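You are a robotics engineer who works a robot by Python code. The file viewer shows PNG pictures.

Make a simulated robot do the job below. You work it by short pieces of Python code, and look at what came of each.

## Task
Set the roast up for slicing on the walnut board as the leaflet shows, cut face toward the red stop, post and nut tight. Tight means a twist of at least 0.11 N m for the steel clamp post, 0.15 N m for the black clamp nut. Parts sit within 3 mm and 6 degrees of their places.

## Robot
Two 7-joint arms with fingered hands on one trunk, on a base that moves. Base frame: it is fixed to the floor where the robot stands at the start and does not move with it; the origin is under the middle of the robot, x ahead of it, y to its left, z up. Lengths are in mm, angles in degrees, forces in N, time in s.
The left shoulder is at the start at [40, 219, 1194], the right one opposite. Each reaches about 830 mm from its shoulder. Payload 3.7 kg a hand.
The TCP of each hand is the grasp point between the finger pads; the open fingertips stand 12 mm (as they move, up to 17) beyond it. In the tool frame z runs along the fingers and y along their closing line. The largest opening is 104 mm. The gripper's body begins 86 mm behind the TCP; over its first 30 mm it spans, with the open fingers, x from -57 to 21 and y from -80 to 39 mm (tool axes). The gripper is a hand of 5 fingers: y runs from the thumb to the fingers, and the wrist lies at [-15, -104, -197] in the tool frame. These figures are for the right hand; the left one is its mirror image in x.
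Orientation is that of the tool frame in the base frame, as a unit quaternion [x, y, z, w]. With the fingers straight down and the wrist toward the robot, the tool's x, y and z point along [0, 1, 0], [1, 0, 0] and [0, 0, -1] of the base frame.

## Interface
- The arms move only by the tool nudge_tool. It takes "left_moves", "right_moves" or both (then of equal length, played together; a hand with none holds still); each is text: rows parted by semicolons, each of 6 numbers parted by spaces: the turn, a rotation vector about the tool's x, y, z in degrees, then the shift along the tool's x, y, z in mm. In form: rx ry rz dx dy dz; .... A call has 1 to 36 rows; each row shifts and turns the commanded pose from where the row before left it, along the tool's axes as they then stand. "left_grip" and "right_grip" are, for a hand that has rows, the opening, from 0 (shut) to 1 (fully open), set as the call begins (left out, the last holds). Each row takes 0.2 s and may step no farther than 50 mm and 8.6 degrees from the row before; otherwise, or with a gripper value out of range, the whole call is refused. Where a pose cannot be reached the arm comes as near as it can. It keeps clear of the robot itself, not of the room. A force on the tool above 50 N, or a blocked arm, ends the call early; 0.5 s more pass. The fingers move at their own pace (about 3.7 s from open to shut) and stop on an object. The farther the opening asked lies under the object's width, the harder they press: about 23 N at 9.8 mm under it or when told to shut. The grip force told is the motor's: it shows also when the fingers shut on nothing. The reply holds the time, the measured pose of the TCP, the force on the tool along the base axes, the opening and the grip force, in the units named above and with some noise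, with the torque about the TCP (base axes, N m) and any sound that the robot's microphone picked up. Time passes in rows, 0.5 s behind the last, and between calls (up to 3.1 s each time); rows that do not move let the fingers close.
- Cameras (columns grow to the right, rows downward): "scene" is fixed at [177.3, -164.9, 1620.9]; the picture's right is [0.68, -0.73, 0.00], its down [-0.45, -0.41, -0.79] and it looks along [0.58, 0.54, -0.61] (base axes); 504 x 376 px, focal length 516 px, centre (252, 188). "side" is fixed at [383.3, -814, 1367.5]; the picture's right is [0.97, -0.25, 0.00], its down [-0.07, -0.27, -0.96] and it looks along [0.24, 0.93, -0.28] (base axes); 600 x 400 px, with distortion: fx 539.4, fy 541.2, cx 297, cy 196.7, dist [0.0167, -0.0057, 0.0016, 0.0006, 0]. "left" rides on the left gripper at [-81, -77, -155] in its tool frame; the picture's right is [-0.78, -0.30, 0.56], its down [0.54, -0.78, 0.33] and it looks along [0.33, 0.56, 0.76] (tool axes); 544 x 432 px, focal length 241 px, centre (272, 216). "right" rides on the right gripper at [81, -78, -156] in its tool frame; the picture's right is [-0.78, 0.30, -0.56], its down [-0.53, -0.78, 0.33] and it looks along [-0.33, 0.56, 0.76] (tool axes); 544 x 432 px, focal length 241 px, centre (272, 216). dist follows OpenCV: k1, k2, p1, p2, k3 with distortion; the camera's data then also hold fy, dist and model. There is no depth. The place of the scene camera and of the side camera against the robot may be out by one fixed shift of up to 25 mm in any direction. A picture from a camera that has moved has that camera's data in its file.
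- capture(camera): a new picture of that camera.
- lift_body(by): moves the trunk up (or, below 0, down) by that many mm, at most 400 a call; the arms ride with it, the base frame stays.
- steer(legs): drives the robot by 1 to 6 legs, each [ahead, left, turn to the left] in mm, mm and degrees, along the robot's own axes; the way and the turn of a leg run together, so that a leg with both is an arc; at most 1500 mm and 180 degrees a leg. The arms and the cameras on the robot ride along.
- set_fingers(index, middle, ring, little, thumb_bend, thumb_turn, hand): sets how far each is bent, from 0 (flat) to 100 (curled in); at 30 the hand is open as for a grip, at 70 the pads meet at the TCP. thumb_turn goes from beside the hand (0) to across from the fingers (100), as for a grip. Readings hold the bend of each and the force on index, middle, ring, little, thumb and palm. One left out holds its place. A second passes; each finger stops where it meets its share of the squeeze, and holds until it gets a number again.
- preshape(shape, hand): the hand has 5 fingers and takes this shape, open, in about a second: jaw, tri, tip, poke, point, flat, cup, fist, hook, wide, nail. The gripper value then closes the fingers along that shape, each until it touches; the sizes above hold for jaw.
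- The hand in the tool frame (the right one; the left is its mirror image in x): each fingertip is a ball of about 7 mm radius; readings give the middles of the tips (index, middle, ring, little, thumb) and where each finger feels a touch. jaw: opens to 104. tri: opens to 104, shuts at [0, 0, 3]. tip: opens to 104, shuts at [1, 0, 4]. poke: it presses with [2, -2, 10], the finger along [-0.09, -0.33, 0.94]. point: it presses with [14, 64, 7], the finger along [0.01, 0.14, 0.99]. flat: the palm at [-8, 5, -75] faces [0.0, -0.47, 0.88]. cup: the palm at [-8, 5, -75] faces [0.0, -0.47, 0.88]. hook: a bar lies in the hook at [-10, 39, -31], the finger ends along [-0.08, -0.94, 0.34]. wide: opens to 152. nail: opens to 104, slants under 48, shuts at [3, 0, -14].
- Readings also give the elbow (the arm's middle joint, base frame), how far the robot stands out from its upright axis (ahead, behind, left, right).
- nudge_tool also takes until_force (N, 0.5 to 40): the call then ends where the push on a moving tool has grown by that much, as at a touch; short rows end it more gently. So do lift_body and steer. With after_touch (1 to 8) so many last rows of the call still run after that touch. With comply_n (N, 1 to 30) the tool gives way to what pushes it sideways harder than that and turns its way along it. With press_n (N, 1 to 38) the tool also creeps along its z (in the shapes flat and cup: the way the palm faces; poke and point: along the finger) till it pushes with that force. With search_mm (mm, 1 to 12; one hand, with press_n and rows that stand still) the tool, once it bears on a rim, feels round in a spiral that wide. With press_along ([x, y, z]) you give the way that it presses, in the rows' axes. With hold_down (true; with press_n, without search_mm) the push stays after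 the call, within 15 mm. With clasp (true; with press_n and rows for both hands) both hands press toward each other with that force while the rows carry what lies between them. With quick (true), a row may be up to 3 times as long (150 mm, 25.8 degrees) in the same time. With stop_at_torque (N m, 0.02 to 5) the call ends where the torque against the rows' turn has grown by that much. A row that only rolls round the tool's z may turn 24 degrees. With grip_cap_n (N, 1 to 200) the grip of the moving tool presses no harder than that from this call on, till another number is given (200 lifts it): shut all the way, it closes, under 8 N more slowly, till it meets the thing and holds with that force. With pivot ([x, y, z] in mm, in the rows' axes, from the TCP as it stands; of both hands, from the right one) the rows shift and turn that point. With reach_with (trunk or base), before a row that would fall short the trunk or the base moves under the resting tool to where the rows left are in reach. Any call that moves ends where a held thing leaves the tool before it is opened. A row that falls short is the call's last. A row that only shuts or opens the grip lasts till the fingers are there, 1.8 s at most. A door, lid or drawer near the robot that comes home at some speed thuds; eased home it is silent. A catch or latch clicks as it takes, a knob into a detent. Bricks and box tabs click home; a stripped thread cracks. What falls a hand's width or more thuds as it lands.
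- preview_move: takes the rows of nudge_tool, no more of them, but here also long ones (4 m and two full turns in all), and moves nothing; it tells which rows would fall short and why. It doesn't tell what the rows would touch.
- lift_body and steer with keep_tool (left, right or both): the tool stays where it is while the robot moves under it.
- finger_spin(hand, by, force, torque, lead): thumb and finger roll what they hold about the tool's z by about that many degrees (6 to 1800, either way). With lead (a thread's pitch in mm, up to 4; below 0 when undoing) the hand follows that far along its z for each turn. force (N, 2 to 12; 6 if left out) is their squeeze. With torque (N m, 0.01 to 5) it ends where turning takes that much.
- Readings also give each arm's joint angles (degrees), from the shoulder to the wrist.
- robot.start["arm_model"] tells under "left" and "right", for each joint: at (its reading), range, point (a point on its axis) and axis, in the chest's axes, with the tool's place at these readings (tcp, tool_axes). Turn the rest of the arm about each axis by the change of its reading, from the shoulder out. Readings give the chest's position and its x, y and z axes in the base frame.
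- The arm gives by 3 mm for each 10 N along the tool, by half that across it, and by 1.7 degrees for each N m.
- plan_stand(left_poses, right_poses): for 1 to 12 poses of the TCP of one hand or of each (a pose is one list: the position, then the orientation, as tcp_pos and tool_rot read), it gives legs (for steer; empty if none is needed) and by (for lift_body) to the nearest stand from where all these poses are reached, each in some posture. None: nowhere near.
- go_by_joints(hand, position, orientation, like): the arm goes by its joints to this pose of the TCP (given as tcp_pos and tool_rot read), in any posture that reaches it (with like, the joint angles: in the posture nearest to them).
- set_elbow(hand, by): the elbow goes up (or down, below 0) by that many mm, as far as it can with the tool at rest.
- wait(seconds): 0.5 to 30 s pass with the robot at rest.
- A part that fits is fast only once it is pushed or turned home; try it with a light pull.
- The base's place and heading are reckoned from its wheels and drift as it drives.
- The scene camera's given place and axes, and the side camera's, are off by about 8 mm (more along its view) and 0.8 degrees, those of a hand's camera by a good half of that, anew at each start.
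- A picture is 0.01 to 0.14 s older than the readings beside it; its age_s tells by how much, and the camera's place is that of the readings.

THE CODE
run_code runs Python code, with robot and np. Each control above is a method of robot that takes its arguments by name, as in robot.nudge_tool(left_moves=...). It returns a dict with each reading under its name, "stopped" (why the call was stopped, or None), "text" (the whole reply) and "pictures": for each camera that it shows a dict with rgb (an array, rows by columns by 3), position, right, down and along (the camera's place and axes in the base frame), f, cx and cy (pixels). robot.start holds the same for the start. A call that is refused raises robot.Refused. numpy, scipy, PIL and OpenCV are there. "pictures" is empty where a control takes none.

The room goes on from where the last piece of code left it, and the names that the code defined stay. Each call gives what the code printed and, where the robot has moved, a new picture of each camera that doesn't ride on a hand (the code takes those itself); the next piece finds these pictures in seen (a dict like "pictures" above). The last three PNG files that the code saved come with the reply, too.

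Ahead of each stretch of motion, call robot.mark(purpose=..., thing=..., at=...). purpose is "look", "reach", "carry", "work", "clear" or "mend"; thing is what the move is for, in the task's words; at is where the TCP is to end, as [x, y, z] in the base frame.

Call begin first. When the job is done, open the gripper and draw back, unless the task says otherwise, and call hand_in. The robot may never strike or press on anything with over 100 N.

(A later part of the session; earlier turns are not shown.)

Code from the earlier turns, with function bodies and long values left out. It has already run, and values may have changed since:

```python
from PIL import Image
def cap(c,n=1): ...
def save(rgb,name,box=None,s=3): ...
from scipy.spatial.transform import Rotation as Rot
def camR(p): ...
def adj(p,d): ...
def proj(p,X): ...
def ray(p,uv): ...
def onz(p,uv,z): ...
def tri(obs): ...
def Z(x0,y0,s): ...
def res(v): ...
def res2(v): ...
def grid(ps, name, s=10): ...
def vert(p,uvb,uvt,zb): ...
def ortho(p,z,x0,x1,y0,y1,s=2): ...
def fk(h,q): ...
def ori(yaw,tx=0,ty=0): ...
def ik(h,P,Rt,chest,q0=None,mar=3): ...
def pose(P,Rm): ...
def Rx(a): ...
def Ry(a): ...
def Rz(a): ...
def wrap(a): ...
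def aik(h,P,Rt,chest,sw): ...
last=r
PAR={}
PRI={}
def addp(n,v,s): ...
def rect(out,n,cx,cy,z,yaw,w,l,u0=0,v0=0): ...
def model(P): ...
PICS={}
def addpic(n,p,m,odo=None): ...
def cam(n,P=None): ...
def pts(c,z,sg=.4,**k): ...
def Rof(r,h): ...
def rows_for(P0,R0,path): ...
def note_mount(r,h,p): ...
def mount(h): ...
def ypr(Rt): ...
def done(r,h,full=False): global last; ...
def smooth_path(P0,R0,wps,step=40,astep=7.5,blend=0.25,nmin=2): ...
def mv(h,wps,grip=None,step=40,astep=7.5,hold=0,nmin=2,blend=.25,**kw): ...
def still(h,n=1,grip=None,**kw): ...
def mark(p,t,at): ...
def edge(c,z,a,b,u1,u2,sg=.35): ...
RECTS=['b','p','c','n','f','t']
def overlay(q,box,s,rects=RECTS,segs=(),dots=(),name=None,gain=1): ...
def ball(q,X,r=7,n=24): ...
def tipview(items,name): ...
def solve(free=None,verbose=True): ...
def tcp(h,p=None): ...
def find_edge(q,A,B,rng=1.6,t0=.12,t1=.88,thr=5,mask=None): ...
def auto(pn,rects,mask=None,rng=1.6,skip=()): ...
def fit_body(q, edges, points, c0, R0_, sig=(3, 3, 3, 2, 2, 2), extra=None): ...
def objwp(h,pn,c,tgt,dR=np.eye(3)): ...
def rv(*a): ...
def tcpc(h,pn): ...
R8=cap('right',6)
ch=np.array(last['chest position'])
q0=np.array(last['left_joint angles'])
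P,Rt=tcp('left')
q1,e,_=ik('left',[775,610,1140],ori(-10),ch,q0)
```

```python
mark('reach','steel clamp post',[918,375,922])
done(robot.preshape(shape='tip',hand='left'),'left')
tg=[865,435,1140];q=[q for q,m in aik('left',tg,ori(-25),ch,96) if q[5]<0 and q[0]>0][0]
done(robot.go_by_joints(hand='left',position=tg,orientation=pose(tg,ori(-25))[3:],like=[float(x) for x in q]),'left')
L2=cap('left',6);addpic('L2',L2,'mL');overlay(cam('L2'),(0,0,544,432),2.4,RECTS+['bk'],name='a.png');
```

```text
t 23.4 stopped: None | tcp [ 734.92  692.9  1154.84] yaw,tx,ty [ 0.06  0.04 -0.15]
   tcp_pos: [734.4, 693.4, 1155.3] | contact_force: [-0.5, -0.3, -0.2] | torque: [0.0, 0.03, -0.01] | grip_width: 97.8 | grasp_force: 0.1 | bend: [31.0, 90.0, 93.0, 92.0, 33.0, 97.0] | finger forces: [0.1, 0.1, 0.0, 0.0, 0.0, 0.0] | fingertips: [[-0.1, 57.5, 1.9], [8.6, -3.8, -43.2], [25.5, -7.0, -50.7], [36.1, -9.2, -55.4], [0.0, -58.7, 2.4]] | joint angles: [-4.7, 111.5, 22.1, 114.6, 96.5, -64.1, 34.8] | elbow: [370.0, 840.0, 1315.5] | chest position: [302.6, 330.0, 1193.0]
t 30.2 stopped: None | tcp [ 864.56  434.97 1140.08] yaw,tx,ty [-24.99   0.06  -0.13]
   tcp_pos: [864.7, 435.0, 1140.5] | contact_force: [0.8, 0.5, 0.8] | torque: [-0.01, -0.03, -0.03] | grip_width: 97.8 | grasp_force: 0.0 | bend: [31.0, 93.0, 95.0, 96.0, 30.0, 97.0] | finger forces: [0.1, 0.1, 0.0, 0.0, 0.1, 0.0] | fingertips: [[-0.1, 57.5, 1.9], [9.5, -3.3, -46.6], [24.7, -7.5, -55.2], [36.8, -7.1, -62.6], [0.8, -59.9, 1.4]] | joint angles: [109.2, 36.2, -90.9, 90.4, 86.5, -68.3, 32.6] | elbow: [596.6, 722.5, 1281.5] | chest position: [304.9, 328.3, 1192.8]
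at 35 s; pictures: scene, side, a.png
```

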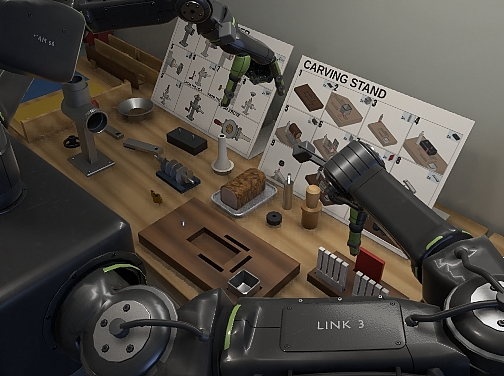

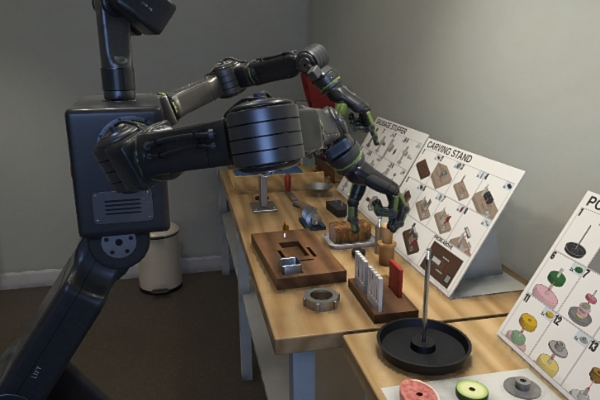

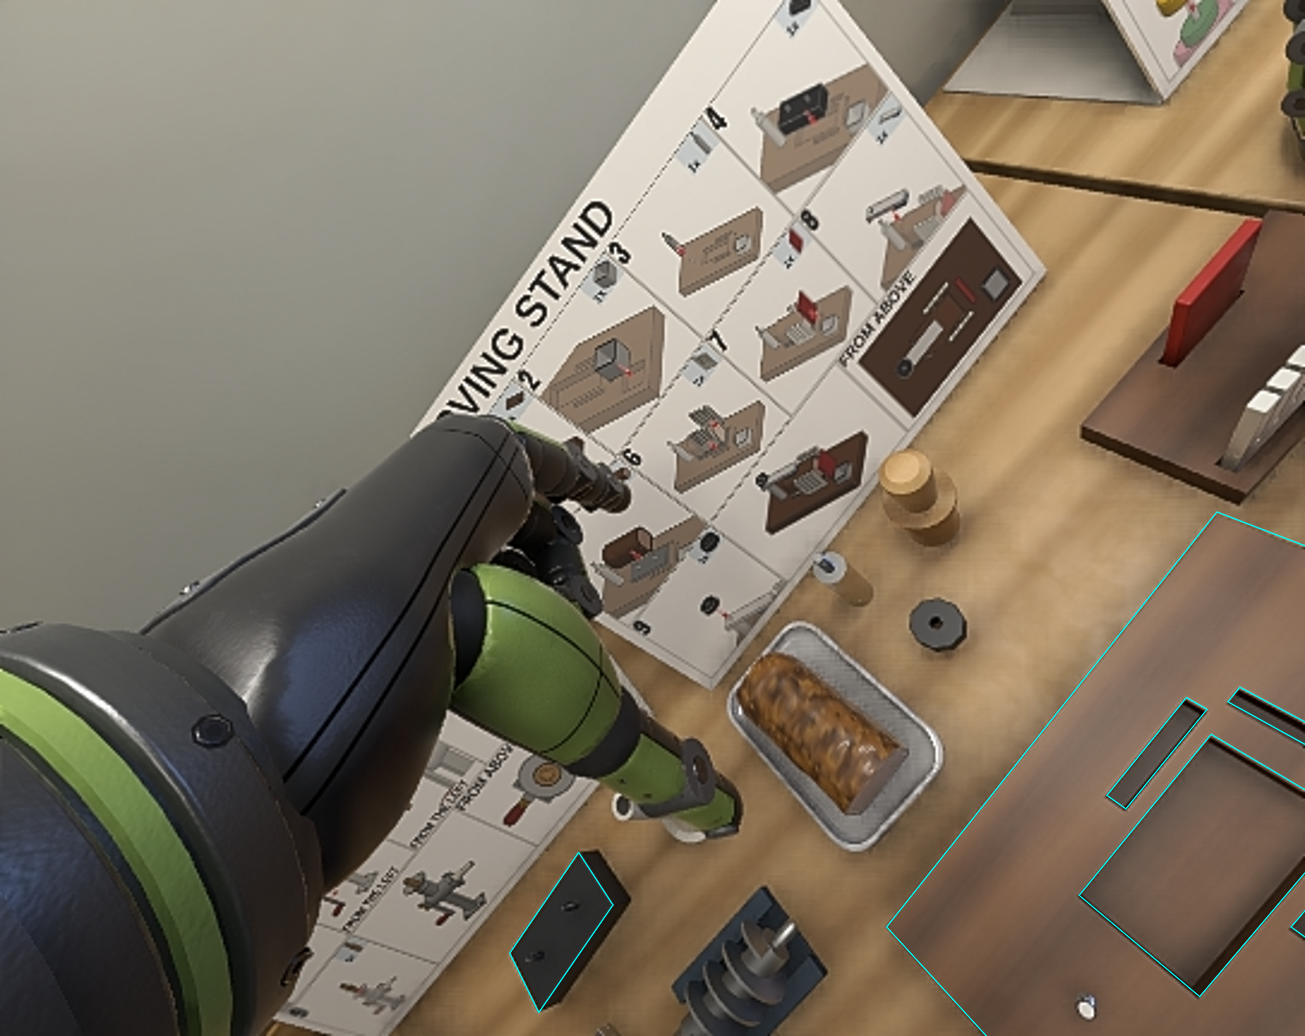

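```python
auto('L2',['b','p','f','t','bk'],rng=2,skip=['bkFRNR','bkNRNL'])
pts('L2',Z(0,0,2.4),.5,nut=(936,623),stud=(1087,1009),rk_FL=(1081,440),rk_NL=(1240,503),posttop=(821,560))
auto('L1',['b','bk','arm'],skip=['bkNRNL','armNRNL','armFRNR'])
auto('R8',['b','rk','comb1','comb2','red'],[[(245,290),(300,180),(544,150),(544,432),(300,432),(245,325)]],skip=['rkFLFR','rkNRNL'])
pts('R8',Z(0,0,2.4),.6,nut=(59,292),posttop=(106,64),post1=(116,114))
solve(verbose=['mL','mR','zt','board','post','nut','stud','block','comb1','comb2','cdim','red','rdim','eL2','eR8'])
x,y,h1,h2=PAR['post'];zt=PAR['zt'][0]
mv('left',[([x-3,y+3,1040],ori(-30)),([x,y,zt+h2+20],ori(-30))],grip=44)
L3=cap('left',6);addpic('L3',L3,'mL')
def circ(c,r,Rb=np.eye(3),n=36):
    ps=[np.array(c)+Rb@[r*np.cos(t),r*np.sin(t),0] for t in np.linspace(0,2*np.pi,n+1)];return list(zip(ps[:-1],ps[1:]))[::2]
def tipsegs(h,pn,idx=(0,4)):
    P,Rt=tcpc(h,pn);return sum([ball(cam(pn),P+Rt@np.array(last[h+'_fingertips'][i])) for i in idx],[])
o=model(PAR)
overlay(cam('L3'),(0,0,544,432),2.4,RECTS+['bk','rk'],name='a.png');
overlay(cam('L3'),(240,200,350,320),9,[],segs=circ(o['post1'],11)+circ(o['post0'],11)+circ(o['posttop'],4)+tipsegs('left','L3'),name='b.png',gain=1.3);
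```

```text
L2 ['bNLFL', 'bFLFR', 'bFRNR', 'pNLFL', 'pFLFR', 'pFRNR', 'pNRNL', 'fNLFL', 'fFLFR', 'fFRNR', 'fNRNL', 'tNLFL', 'tFLFR', 'tFRNR', 'bkNLFL', 'bkFLFR']
L1 ['bNLFL', 'bFLFR', 'bkNLFL', 'bkFLFR', 'bkFRNR', 'armNLFL', 'armFLFR']
R8 ['bFLFR', 'bFRNR', 'rkNLFL', 'comb1NLFL', 'comb1FLFR', 'comb1FRNR', 'comb1NRNL', 'comb2NLFL', 'comb2FLFR', 'comb2NRNL', 'redFLFR', 'redNRNL']
mL [  2.43  -0.65 -10.05   0.03  -0.33  -0.5 ] +- [0.63 0.6  0.79 0.09 0.09 0.08]
mR [-3.13  1.76 -5.51  0.32 -0.08 -0.08] +- [0.45 0.44 0.74 0.07 0.07 0.06]
zt [860.02] +- [0.72]
board [696.62 378.24 887.78   0.37] +- [0.54 0.46 0.66 0.08]
stud [100.42  11.86] +- [0.29 0.45]
block [935.18 730.56  23.7    2.56] +- [0.96 0.8  0.62 0.26]
comb1 [785.78 165.65 945.76  -3.02] +- [0.56 0.51 0.66 0.23]
comb2 [781.03  80.98 945.62  -3.24] +- [0.63 0.58 0.69 0.55]
cdim [13.54  9.64  7.75] +- [0.1  0.5  0.17]
red [842.93 118.72 938.67  -3.28] +- [0.6  0.62 0.69 0.31]
rdim [ 7.37 55.28] +- [0.23 0.43]
post [918.14 375.56  68.78  92.17] +- [0.67 0.55 0.64 0.57]
nut [857.96 363.66  17.23] +- [0.64 0.53 0.59]
eR8 [ 0.45 -0.19 -0.51  0.05  0.01 -0.04] +- [0.31 0.3  0.33 0.05 0.05 0.04]
eL2 [ 0.03 -0.36 -0.07  0.04 -0.02 -0.02] +- [0.35 0.34 0.36 0.05 0.05 0.05]
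cost 228.185459159051 919 [-1.67]
 out R1 redNL [-0.01  1.62]
t 39.2 stopped: None | tcp [918.47 375.36 973.1 ] yaw,tx,ty [-29.78   0.23   0.01]
   tcp_pos: [917.8, 374.5, 971.9] | contact_force: [0.1, 0.5, 0.4] | torque: [-0.01, 0.03, -0.02] | grip_width: 43.6 | grasp_force: 0.1 | bend: [53.0, 93.0, 95.0, 96.0, 54.0, 100.0] | finger forces: [0.0, 0.1, 0.1, 0.1, 0.0, 0.1] | fingertips: [[0.1, 28.7, 3.9], [9.1, -3.9, -46.7], [24.8, -6.5, -54.9], [35.9, -8.1, -61.8], [-0.4, -29.6, 2.6]] | joint angles: [91.7, 24.0, -96.6, 76.7, 75.5, -51.2, 29.5] | elbow: [639.9, 659.3, 1198.4] | left joints allow a turn about the tool's z of: [60.0, -110.0] | chest position: [304.8, 329.0, 1192.4]
at 39 s; pictures: scene, side, a.png, b.png
```

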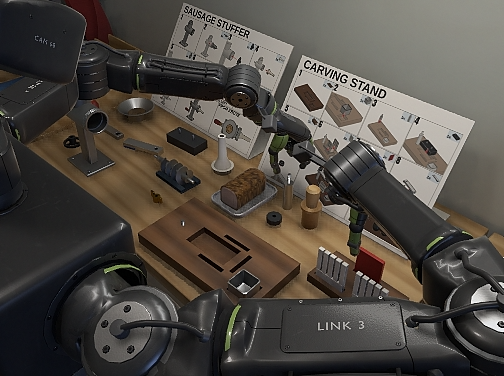

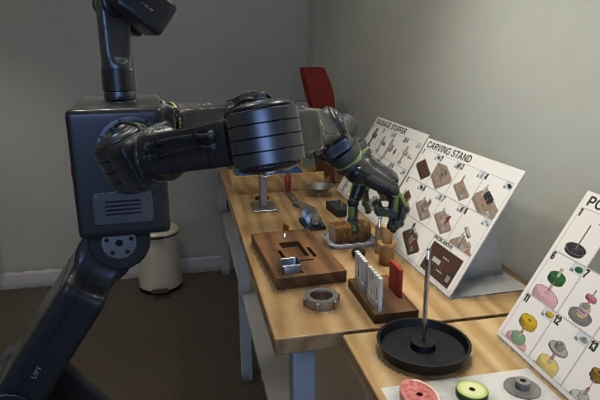

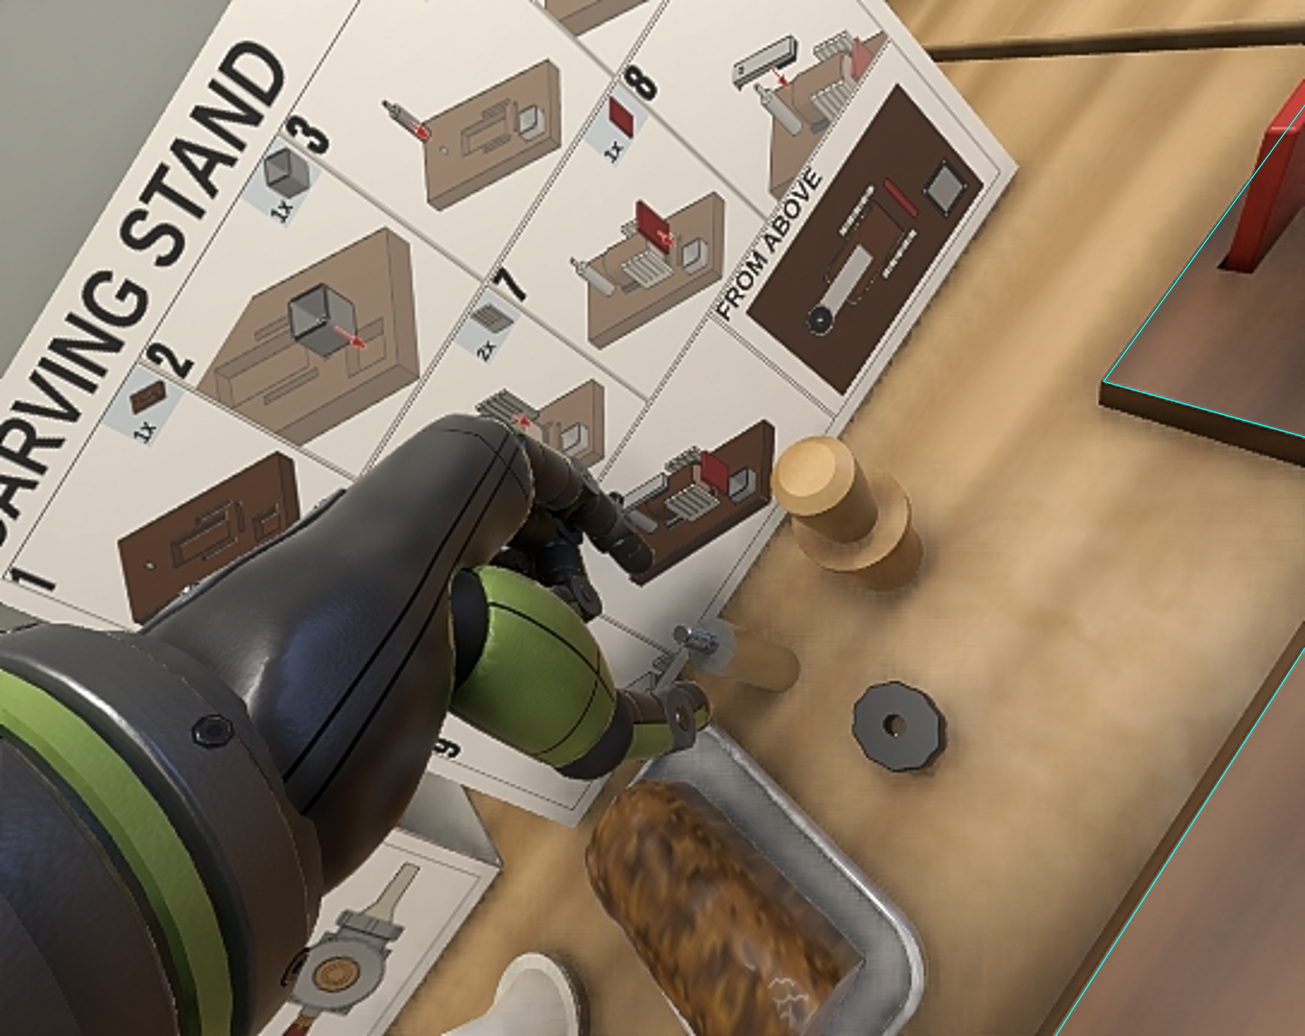

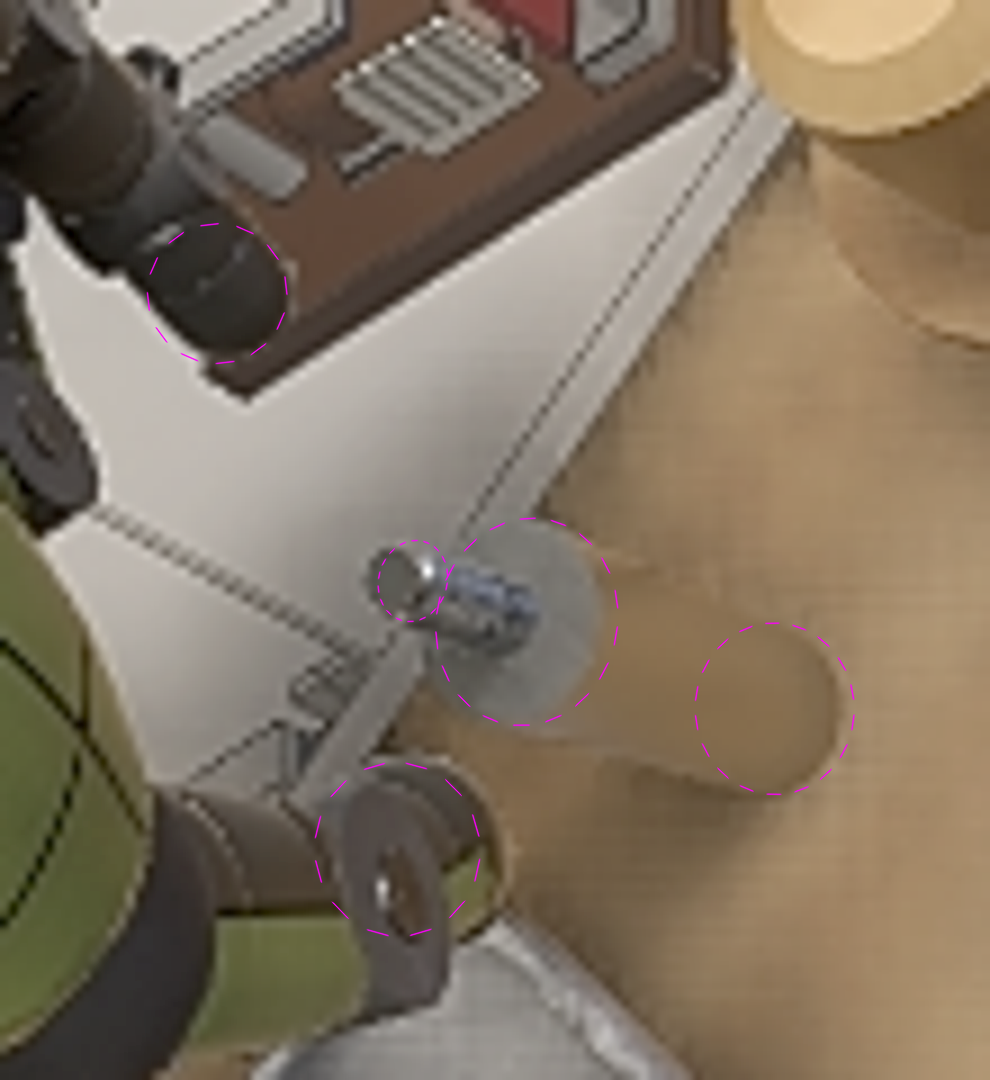

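```python
def addpic(n,p,m,odo=None):
    PICS[n]=(p,m,odo)
    if m in('mL','mR'):
        h='left' if m=='mL' else 'right';t,Rm=mount(h);Rt=Rof(last,h);Rc_=camR(p)
        # prior mean: halfway between the picture's pose and the last reading
        Pp,Rp=tcp(h,p);dr=Rot.from_matrix(Rc_.T@Rt@Rm).as_rotvec(degrees=True)/2
        Rn=Rc_@rv(*dr)@Rm.T;pos=(Pp+np.array(last[h+'_tcp_pos']))/2+Rn@t
        addp('e'+n,np.r_[Rc_.T@(pos-p['position']),dr],[.45,.45,.45,.08,.08,.08])
for k in PRI:
    if k[0]=='e':PRI[k][1][:]=[.6,.6,.6,.1,.1,.1]
addpic('L3',L3,'mL')
pts('L3',Z(240,200,9),post1=(514,622),posttop=(401,583));pts('L3',Z(0,0,2.4),.5,nut=(894,725),rkFL=(1101,382),rk_FL=(1099,405))
auto('L3',['b','rk'],rng=2.2)
solve(verbose=['mL','zt','post','nut','eL3'])
x,y,h1,h2=PAR['post'];zt=PAR['zt'][0]
def towp(h,pn,tgt,Rt):
    Pc,Rc_=tcpc(h,pn);P,Rm=tcp(h);return (P+np.array(tgt)-Pc,Rt@Rc_.T@Rm)
print(tcpc('left','L3')[0])
mv('left',[towp('left','L3',[x+.4,y-.2,zt+h1-7],ori(-30))],step=16)
L4=cap('left',4);addpic('L4',L4,'mL');o=model(PAR)
overlay(cam('L4'),(230,200,340,320),8,[],segs=circ(o['post1'],11)+circ(o['post0'],11)+circ(o['posttop'],4)+tipsegs('left','L4'),name='b.png',gain=1.3);
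```

```text
L3 ['bFLFR', 'rkNLFL', 'rkFLFR']
mL [ 2.2  -0.55 -9.7   0.03 -0.27 -0.53] +- [0.61 0.59 0.81 0.1  0.1  0.09]
zt [859.96] +- [0.73]
post [917.85 375.43  68.91  92.28] +- [0.71 0.55 0.63 0.56]
nut [857.94 363.56  17.36] +- [0.67 0.54 0.59]
eL3 [ 1.55 -0.28  0.45 -0.04 -0.01 -0.05] +- [0.37 0.37 0.38 0.07 0.07 0.06]
cost 222.94990768122358 941 [-1.61]
 out R1 redNL [0.03 1.55]
[918.46 375.29 973.14]
t 40.4 stopped: None | tcp [919.36 375.84 921.94] yaw,tx,ty [-30.3   -0.22   0.23]
   tcp_pos: [919.1, 376.4, 921.2] | contact_force: [-0.5, 1.3, -0.3] | torque: [0.0, 0.01, 0.0] | grip_width: 43.8 | grasp_force: 0.0 | bend: [53.0, 93.0, 95.0, 96.0, 54.0, 100.0] | finger forces: [0.0, 0.2, 0.0, 0.1, 0.0, 0.1] | fingertips: [[0.1, 28.7, 3.9], [9.1, -3.9, -46.7], [24.8, -6.5, -54.9], [35.9, -8.1, -61.8], [-0.4, -29.6, 2.6]] | joint angles: [86.9, 23.4, -99.2, 75.4, 70.9, -45.5, 31.1] | elbow: [641.0, 656.5, 1174.2] | left joints allow a turn about the tool's z of: [60.0, -110.0] | chest position: [305.7, 329.2, 1194.1]
at 40 s; pictures: scene, side, b.png
```

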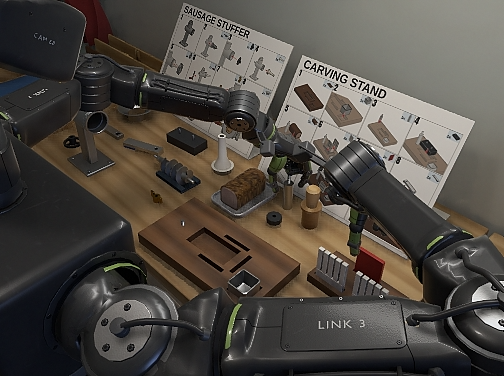

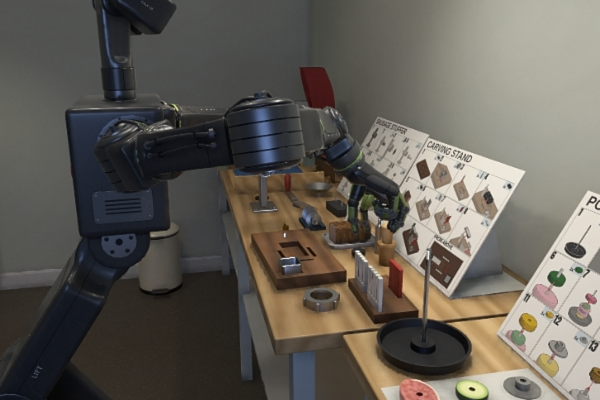

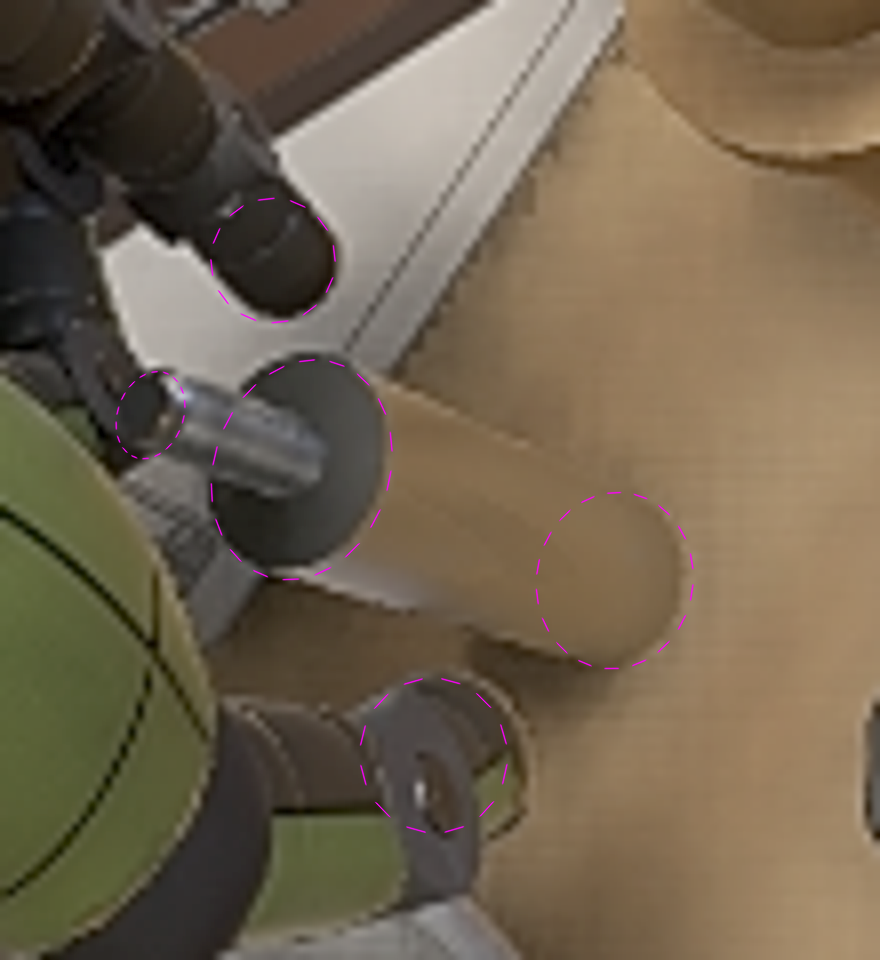

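```python
done(robot.nudge_tool(left_moves='0 0 0 -1.0 0 0; 0 0 0 0 0 0; 0 0 0 0 0 0; 0 0 0 0 0 0; 0 0 0 0 0 0',left_grip=0.0,grip_cap_n=12),'left')
L5=cap('left',4);addpic('L5',L5,'mL');o=model(PAR)
overlay(cam('L5'),(230,200,340,320),8,[],segs=circ(o['post1'],11)+circ(o['post0'],11)+circ(o['posttop'],4)+tipsegs('left','L5'),name='b.png',gain=1.3);
```

```text
t 43.2 stopped: None | tcp [918.67 375.37 921.55] yaw,tx,ty [-30.27  -0.2    0.25]
   tcp_pos: [918.7, 374.7, 921.2] | contact_force: [-0.1, 0.0, -0.4] | mean force: [0.05, 0.15, -0.08] | torque: [0.04, -0.02, -0.03] | grip_width: 19.3 | grasp_force: 5.9 | bend: [63.0, 100.0, 100.0, 100.0, 63.0, 100.0] | finger forces: [4.8, 0.0, 0.0, 0.0, 5.0, 0.0] | fingertips: [[0.3, 15.8, 4.3], [9.1, -1.4, -57.7], [24.9, -5.8, -62.9], [37.7, -5.9, -69.6], [-0.4, -16.1, 3.0]] | touch: [[-0.5, 10.8, 3.7], -, -, -, [-1.5, -10.8, 2.8]] | joint angles: [86.9, 23.5, -99.2, 75.6, 70.7, -45.6, 31.3] | elbow: [639.8, 656.9, 1172.4] | left joints allow a turn about the tool's z of: [60.0, -110.0] | chest position: [305.6, 329.2, 1194.1]
at 43 s; pictures: scene, side, b.png
```

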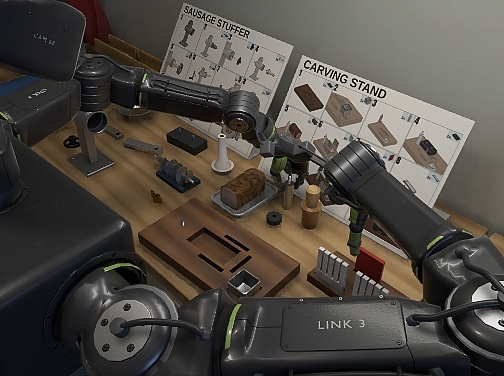

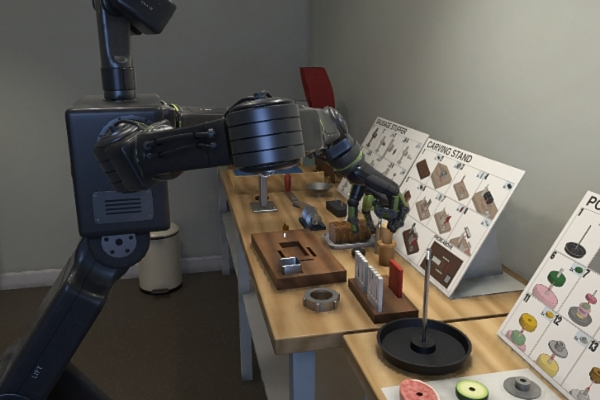

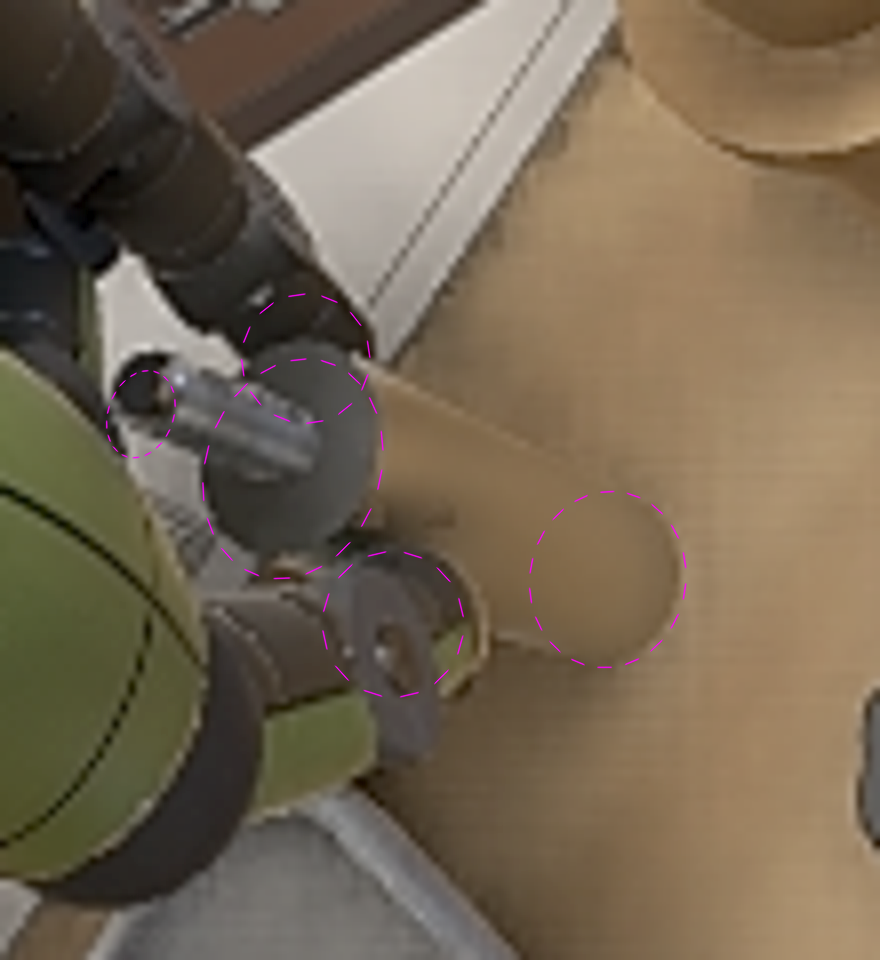

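```python
st=np.array(o['stud']);print(st)
mark('carry','steel clamp post',[st[0],st[1],955])
P,Rt=tcp('left')
mv('left',[(P+[0,0,70],ori(-30)),([st[0]+15,st[1]-7,1003],ori(-30)),([st[0],st[1],st[2]+61.5+11],ori(-30))],step=32)
L6=cap('left',6);addpic('L6',L6,'mL');S6=cap('scene',8);D6=cap('side',8)
auto('L6',['b','p','n','f','t','c'],rng=2.2)
solve(verbose=['mL','board','stud','eL6']);o=model(PAR)
overlay(cam('L6'),(0,0,544,432),2.4,name='a.png');
overlay(cam('L6'),(235,220,345,310),10,[],segs=circ(o['stud'],4)+circ(np.array(o['stud'])-[0,0,12],4),name='b.png',gain=1.5);
grid([(S6['rgb'],(160,170,210,240)),(D6['rgb'],(260,180,310,250))],'c.png',12)
```

```text
[695.92 478.55 899.71]
t 46.0 stopped: None | tcp [694.19 480.79 972.48] yaw,tx,ty [-30.3    0.    -0.23]
   tcp_pos: [693.8, 481.1, 972.4] | contact_force: [0.0, 0.0, -1.4] | torque: [-0.02, 0.01, 0.0] | grip_width: 17.7 | grasp_force: 12.1 | bend: [63.0, 100.0, 100.0, 100.0, 64.0, 100.0] | finger forces: [9.8, 0.0, 0.0, 0.1, 9.8, 0.0] | fingertips: [[-0.9, 16.3, 3.6], [8.7, -1.8, -59.1], [24.9, -3.2, -65.3], [37.1, -6.0, -71.1], [-1.6, -14.5, 3.4]] | touch: [[-1.4, 12.4, 3.8], -, -, -, [-1.9, -10.7, 3.4]] | joint angles: [93.7, 62.1, -99.8, 135.5, 57.8, -58.7, 52.8] | elbow: [509.3, 822.4, 1200.5] | left joints allow a turn about the tool's z of: [220.0, -110.0] | chest position: [304.2, 329.9, 1192.9]
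L6 ['bNLFL', 'bFLFR', 'bFRNR', 'bNRNL', 'pNLFL', 'pFLFR', 'pFRNR', 'pNRNL', 'nNLFL', 'nFLFR', 'nFRNR', 'nNRNL', 'fNLFL', 'fFLFR', 'fFRNR', 'fNRNL', 'tNLFL', 'tFLFR', 'tFRNR', 'tNRNL', 'cNLFL', 'cNRNL']
mL [ 1.93 -0.95 -9.43  0.   -0.2  -0.49] +- [0.55 0.55 0.76 0.09 0.09 0.08]
board [696.58 378.41 887.92   0.29] +- [0.55 0.47 0.66 0.09]
stud [100.43  11.89] +- [0.3  0.45]
eL6 [ 0.41 -0.35  0.01 -0.12  0.08 -0.01] +- [0.36 0.36 0.34 0.06 0.06 0.06]
cost 239.01745964366944 1003 [-1.57]
 out R1 redNL [0.03 1.54]
at 46 s; pictures: scene, side, a.png, b.png, c.png
```

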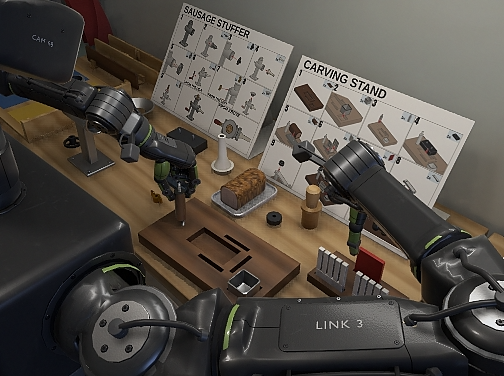

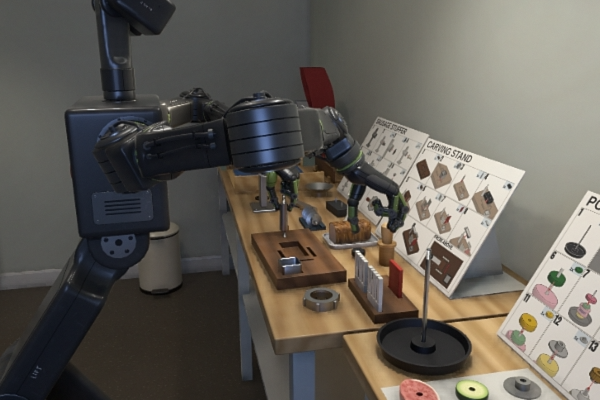

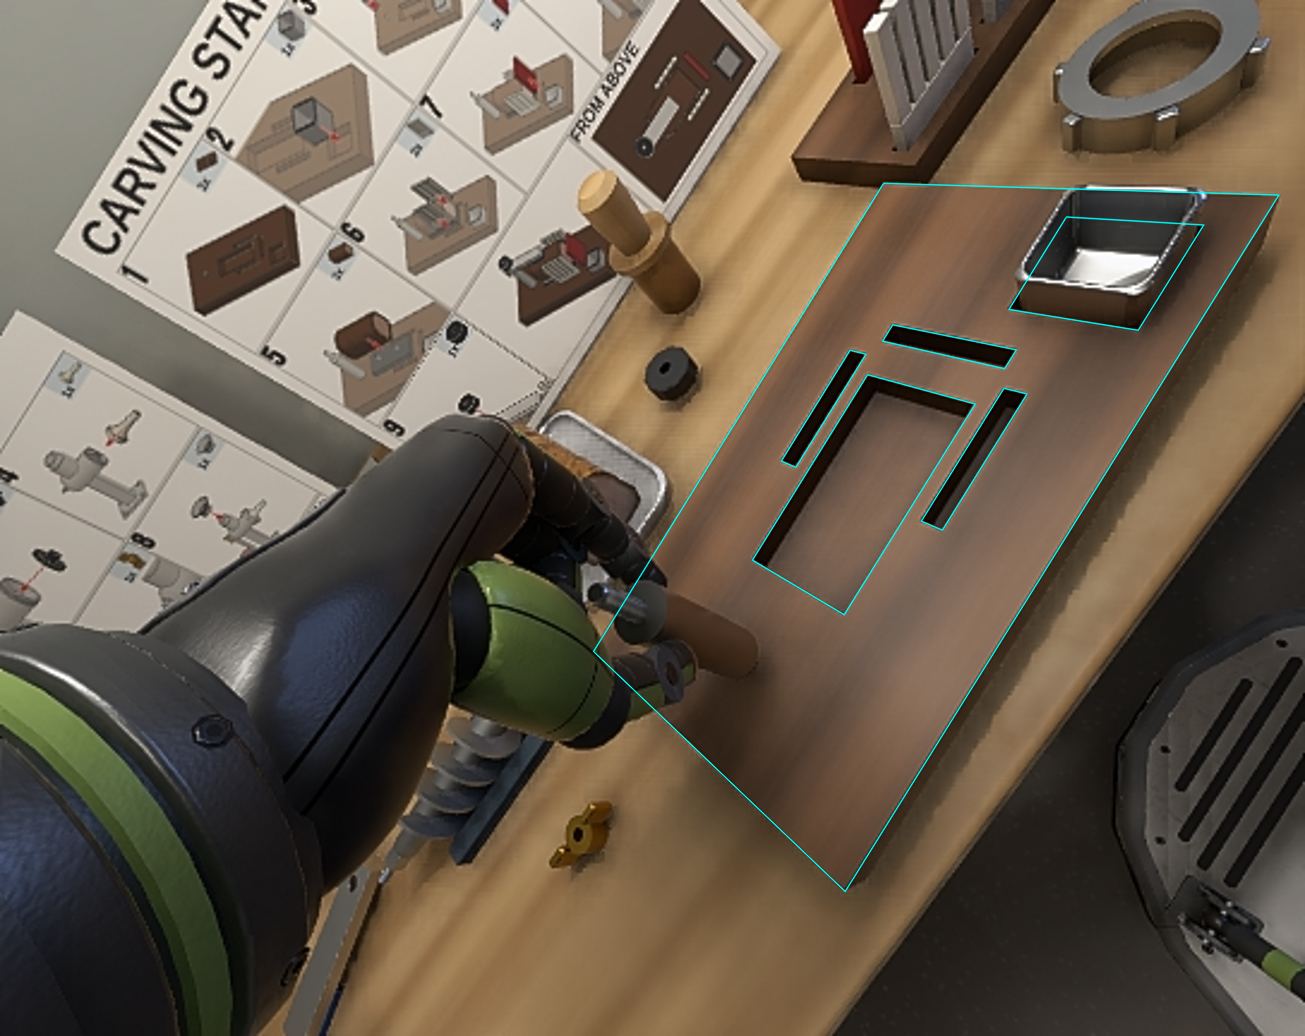

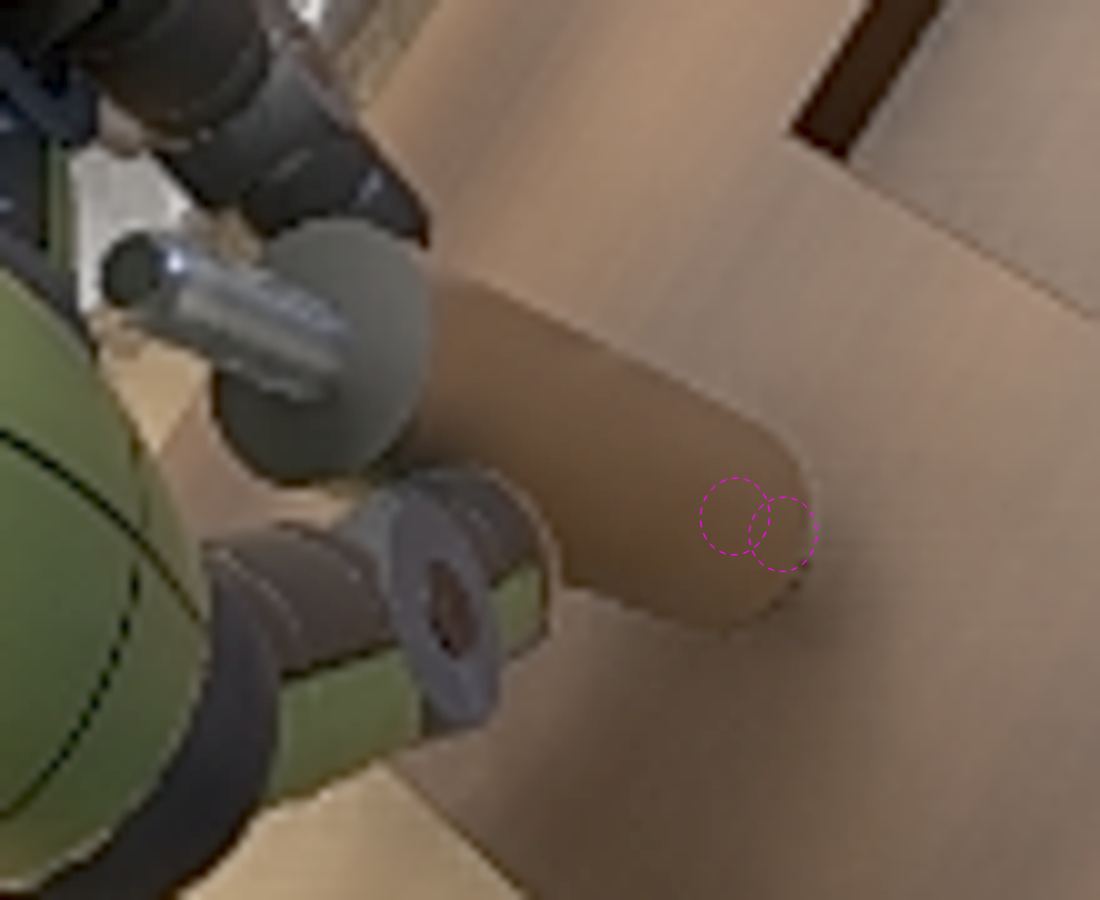

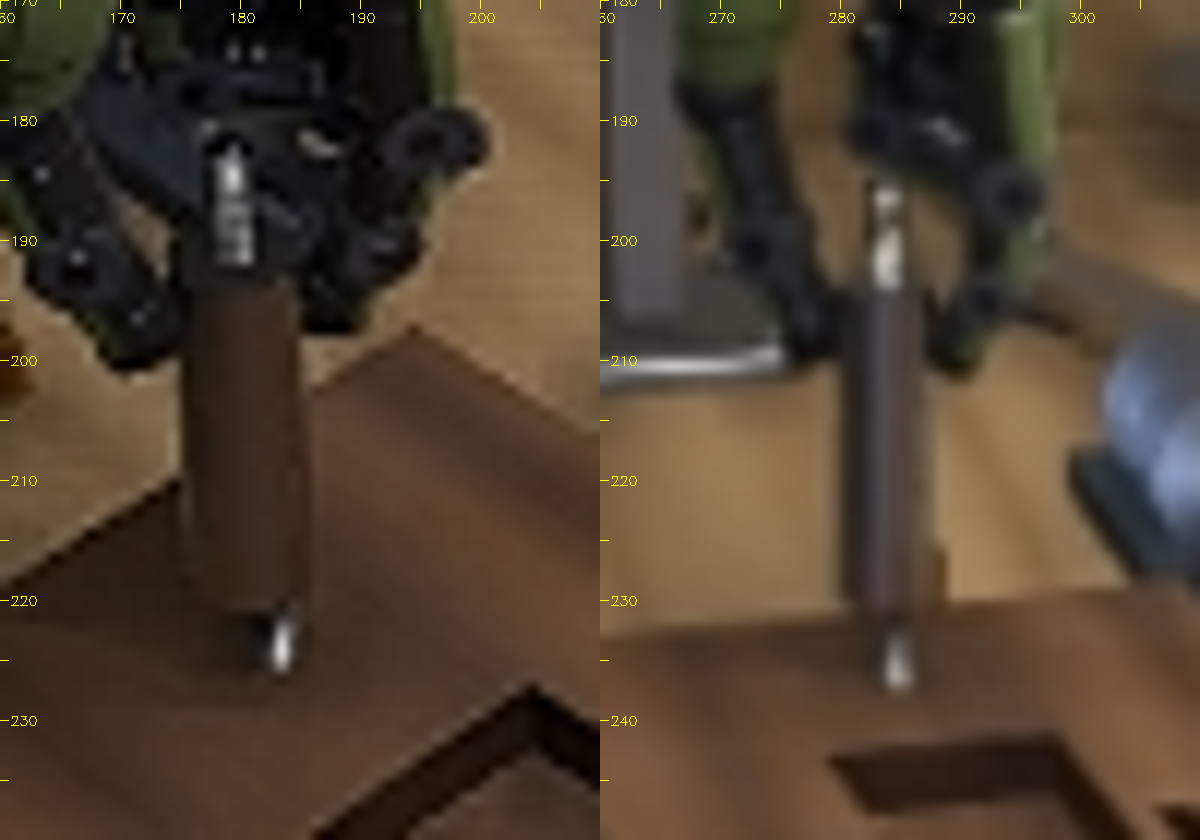

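```python
def circres(q,c,Rb,zc,r,uvs,sg=.3,off=(0,0)):
    out=[];n=Rb[:,2];cc=c+Rb@[off[0],off[1],zc]
    for uv in uvs:
        d=ray(q,uv);X=q['position']+d*((cc-q['position'])@n)/(d@n);out.append((np.linalg.norm(X-cc)-r)/sg)
    return out
z=Z(235,220,10);q=cam('L6');Pc,Rc_=tcpc('left','L6')
ex=lambda c,Rb:circres(q,c,Rb,0,10.9,[z(*u) for u in[(775,436),(803,480),(813,530),(797,585),(760,620),(715,631)]])+circres(q,c,Rb,69,10.9,[z(*u) for u in[(345,217),(430,330),(300,486),(211,395),(390,445),(240,460),(410,245)]])
c,Rb=fit_body(q,[],[((0,0,92.3),z(137,269))],Pc-[0,0,61.5],np.eye(3),(5,5,.7,4,4,1),ex)
print(Pc,o['stud'],c+Rb@[0,0,69])
sg=circ(c,10.9,Rb)+circ(c+Rb@[0,0,69],10.9,Rb)+circ(o['stud'],4)+circ(np.array(o['stud'])-[0,0,12],4)
def fixedcam(n,p):
    q=cam(n);q['rgb']=p['rgb'];return q
Image.fromarray(np.hstack([overlay(fixedcam('S',S6),(160,170,210,240),12,segs=sg,gain=1.6),overlay(fixedcam('D',D6),(260,180,310,250),12,segs=sg,gain=1.4)])).save('c.png')
Image.fromarray(np.hstack([overlay(cam('R4'),(5,55,50,100),12,segs=sg[-36:],gain=1.3),overlay(cam('L2'),(430,387,475,432),12,segs=sg[-36:],gain=1.3)])).save('b.png')
```

```text
fit [692.2  479.32 910.76] rot [ 1.48  2.   -0.  ] sd [0.32 0.2  0.62 0.18 0.24 1.  ] res [-0.53 -0.3  -0.07 -1.04  0.26  1.03  0.26 -1.07  0.41 -1.32 -0.04  0.35  0.6   0.14  1.01 -0.37 -0.17  0.1   0.37  0.5  -0.  ]
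[694.07 480.15 972.19] (np.float64(696.0661548653727), np.float64(478.8395255131327), np.float64(899.808881345776)) [694.61 477.53 979.7 ]
at 46 s; pictures: c.png, b.png
```

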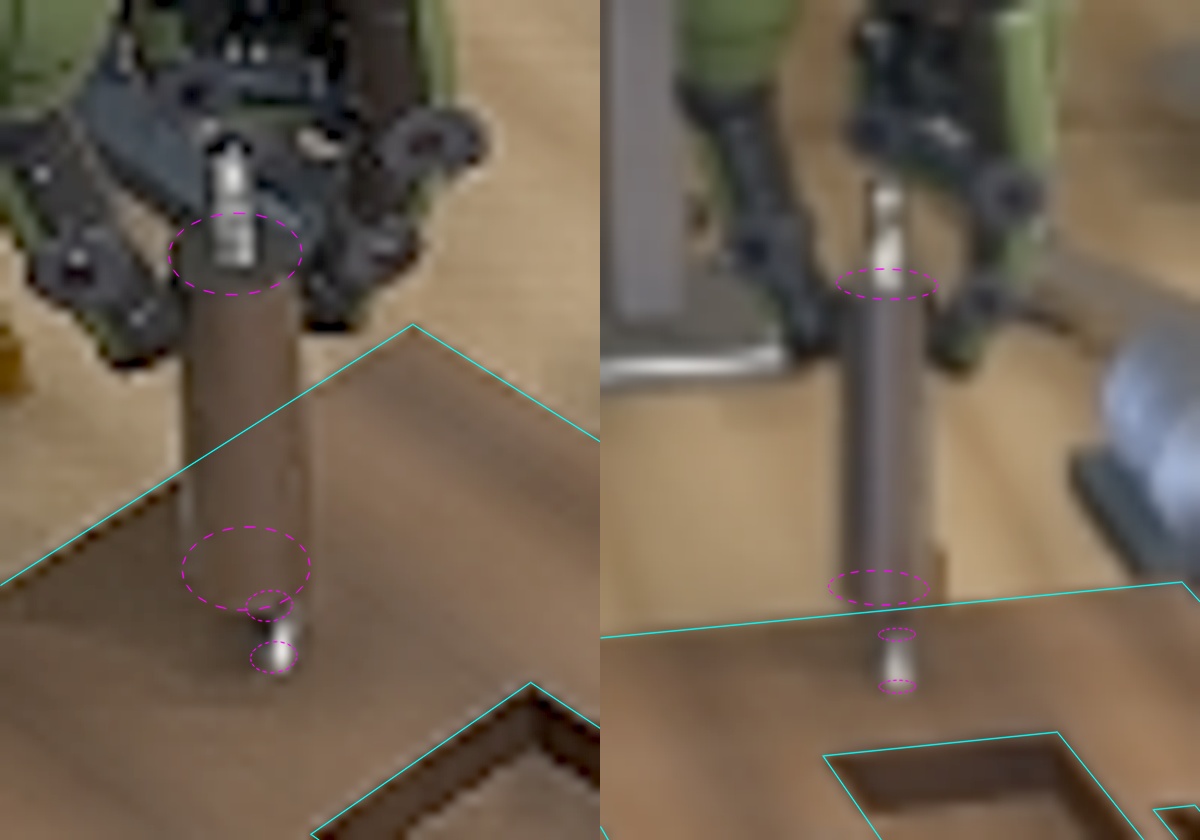

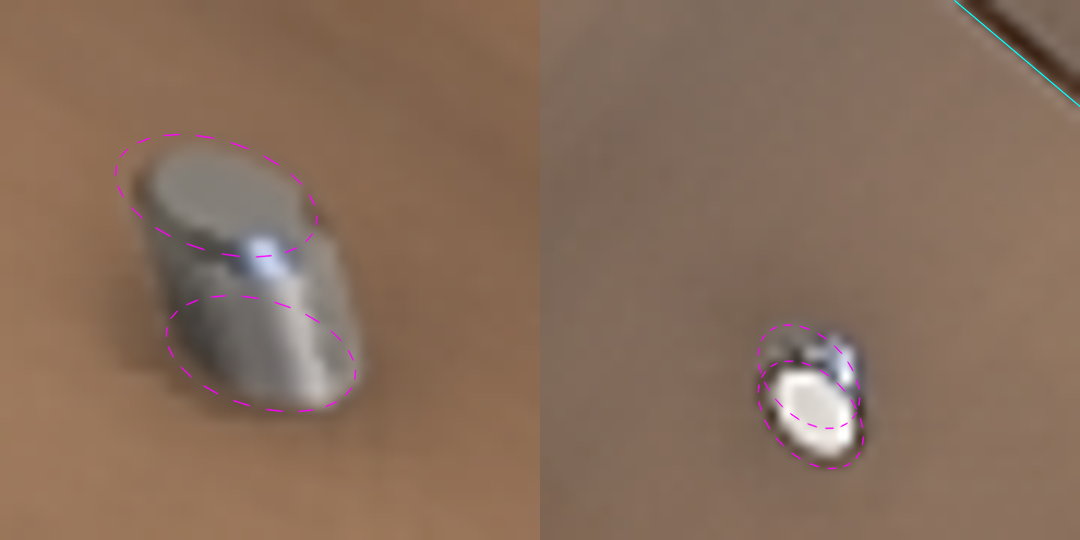

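```python
c=np.array([692.7,479.4,910.5]);dR=rv(-1.2,-1.3,0);st=np.array([696.1,478.5,899.8])
mv('left',[objwp('left','L6',c,[st[0],st[1],903.5],dR),objwp('left','L6',c,[st[0],st[1],888],dR)],step=3,until_force=2.5,blend=.1)
L7=cap('left',6);addpic('L7',L7,'mL');S7=cap('scene',8);D7=cap('side',8)
auto('L7',['b','p','n','f','t','c'],rng=2.2)
solve(verbose=['eL7']);o=model(PAR);Pc,Rc_=tcpc('left','L7');print(Pc,ypr(Rc_))
cc=np.array([st[0],st[1],Pc[2]-61.7]);sg=circ(cc,10.9)+circ(cc+[0,0,69],10.9)+circ(cc+[0,0,92.3],3.3)
overlay(cam('L7'),(235,220,345,310),10,[],segs=sg,name='b.png',gain=1.5);
Image.fromarray(np.hstack([overlay(fixedcam('S',S7),(160,170,210,240),12,segs=sg,gain=1.6),overlay(fixedcam('D',D7),(260,180,310,250),12,segs=sg,gain=1.4)])).save('c.png')
```

```text
t 47.7 stopped: stopped in row 6 (left hand): the force on the tool changed by as much as was asked; the commanded pose now lies on the row's line, as far along as the tool got | tcp [696.64 479.53 962.37] yaw,tx,ty [-30.02  -1.65  -0.39]
   tcp_pos: [695.9, 478.9, 963.0] | contact_force: [1.1, 0.6, -1.4] | torque: [0.02, 0.0, 0.0] | grip_width: 17.7 | grasp_force: 12.5 | bend: [63.0, 100.0, 100.0, 100.0, 64.0, 100.0] | finger forces: [9.9, 0.0, 0.0, 0.1, 9.8, 0.1] | fingertips: [[-0.9, 16.3, 3.6], [8.7, -1.8, -59.1], [24.9, -3.2, -65.3], [37.1, -6.0, -71.1], [-1.3, -15.1, 3.0]] | touch: [[-0.4, 11.9, 3.4], -, -, -, [-1.7, -10.3, 3.0]] | joint angles: [92.7, 62.6, -101.2, 135.8, 53.7, -56.7, 54.6] | elbow: [505.0, 822.7, 1197.3] | left joints allow a turn about the tool's z of: [220.0, -110.0] | chest position: [303.7, 328.9, 1190.8] | stopped in row 6 (left hand): the force on the tool changed by as much as was asked; the commanded pose now lies on the row's line, as far along as the tool got
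L7 ['bNLFL', 'bFLFR', 'bNRNL', 'pNLFL', 'pFLFR', 'pFRNR', 'pNRNL', 'nNLFL', 'nFLFR', 'nFRNR', 'nNRNL', 'fNLFL', 'fFLFR', 'fFRNR', 'fNRNL', 'tNLFL', 'tFLFR', 'tFRNR', 'tNRNL', 'cNLFL', 'cNRNL']
eL7 [ 0.07 -0.37 -1.25  0.01  0.03  0.05] +- [0.34 0.34 0.31 0.06 0.06 0.06]
cost 247.38070713892438 1051 [-1.65]
 out R1 redNL [0.04 1.55]
[696.61 479.74 962.73] [-29.98  -1.66  -0.37]
at 48 s; pictures: scene, side, b.png, c.png
```

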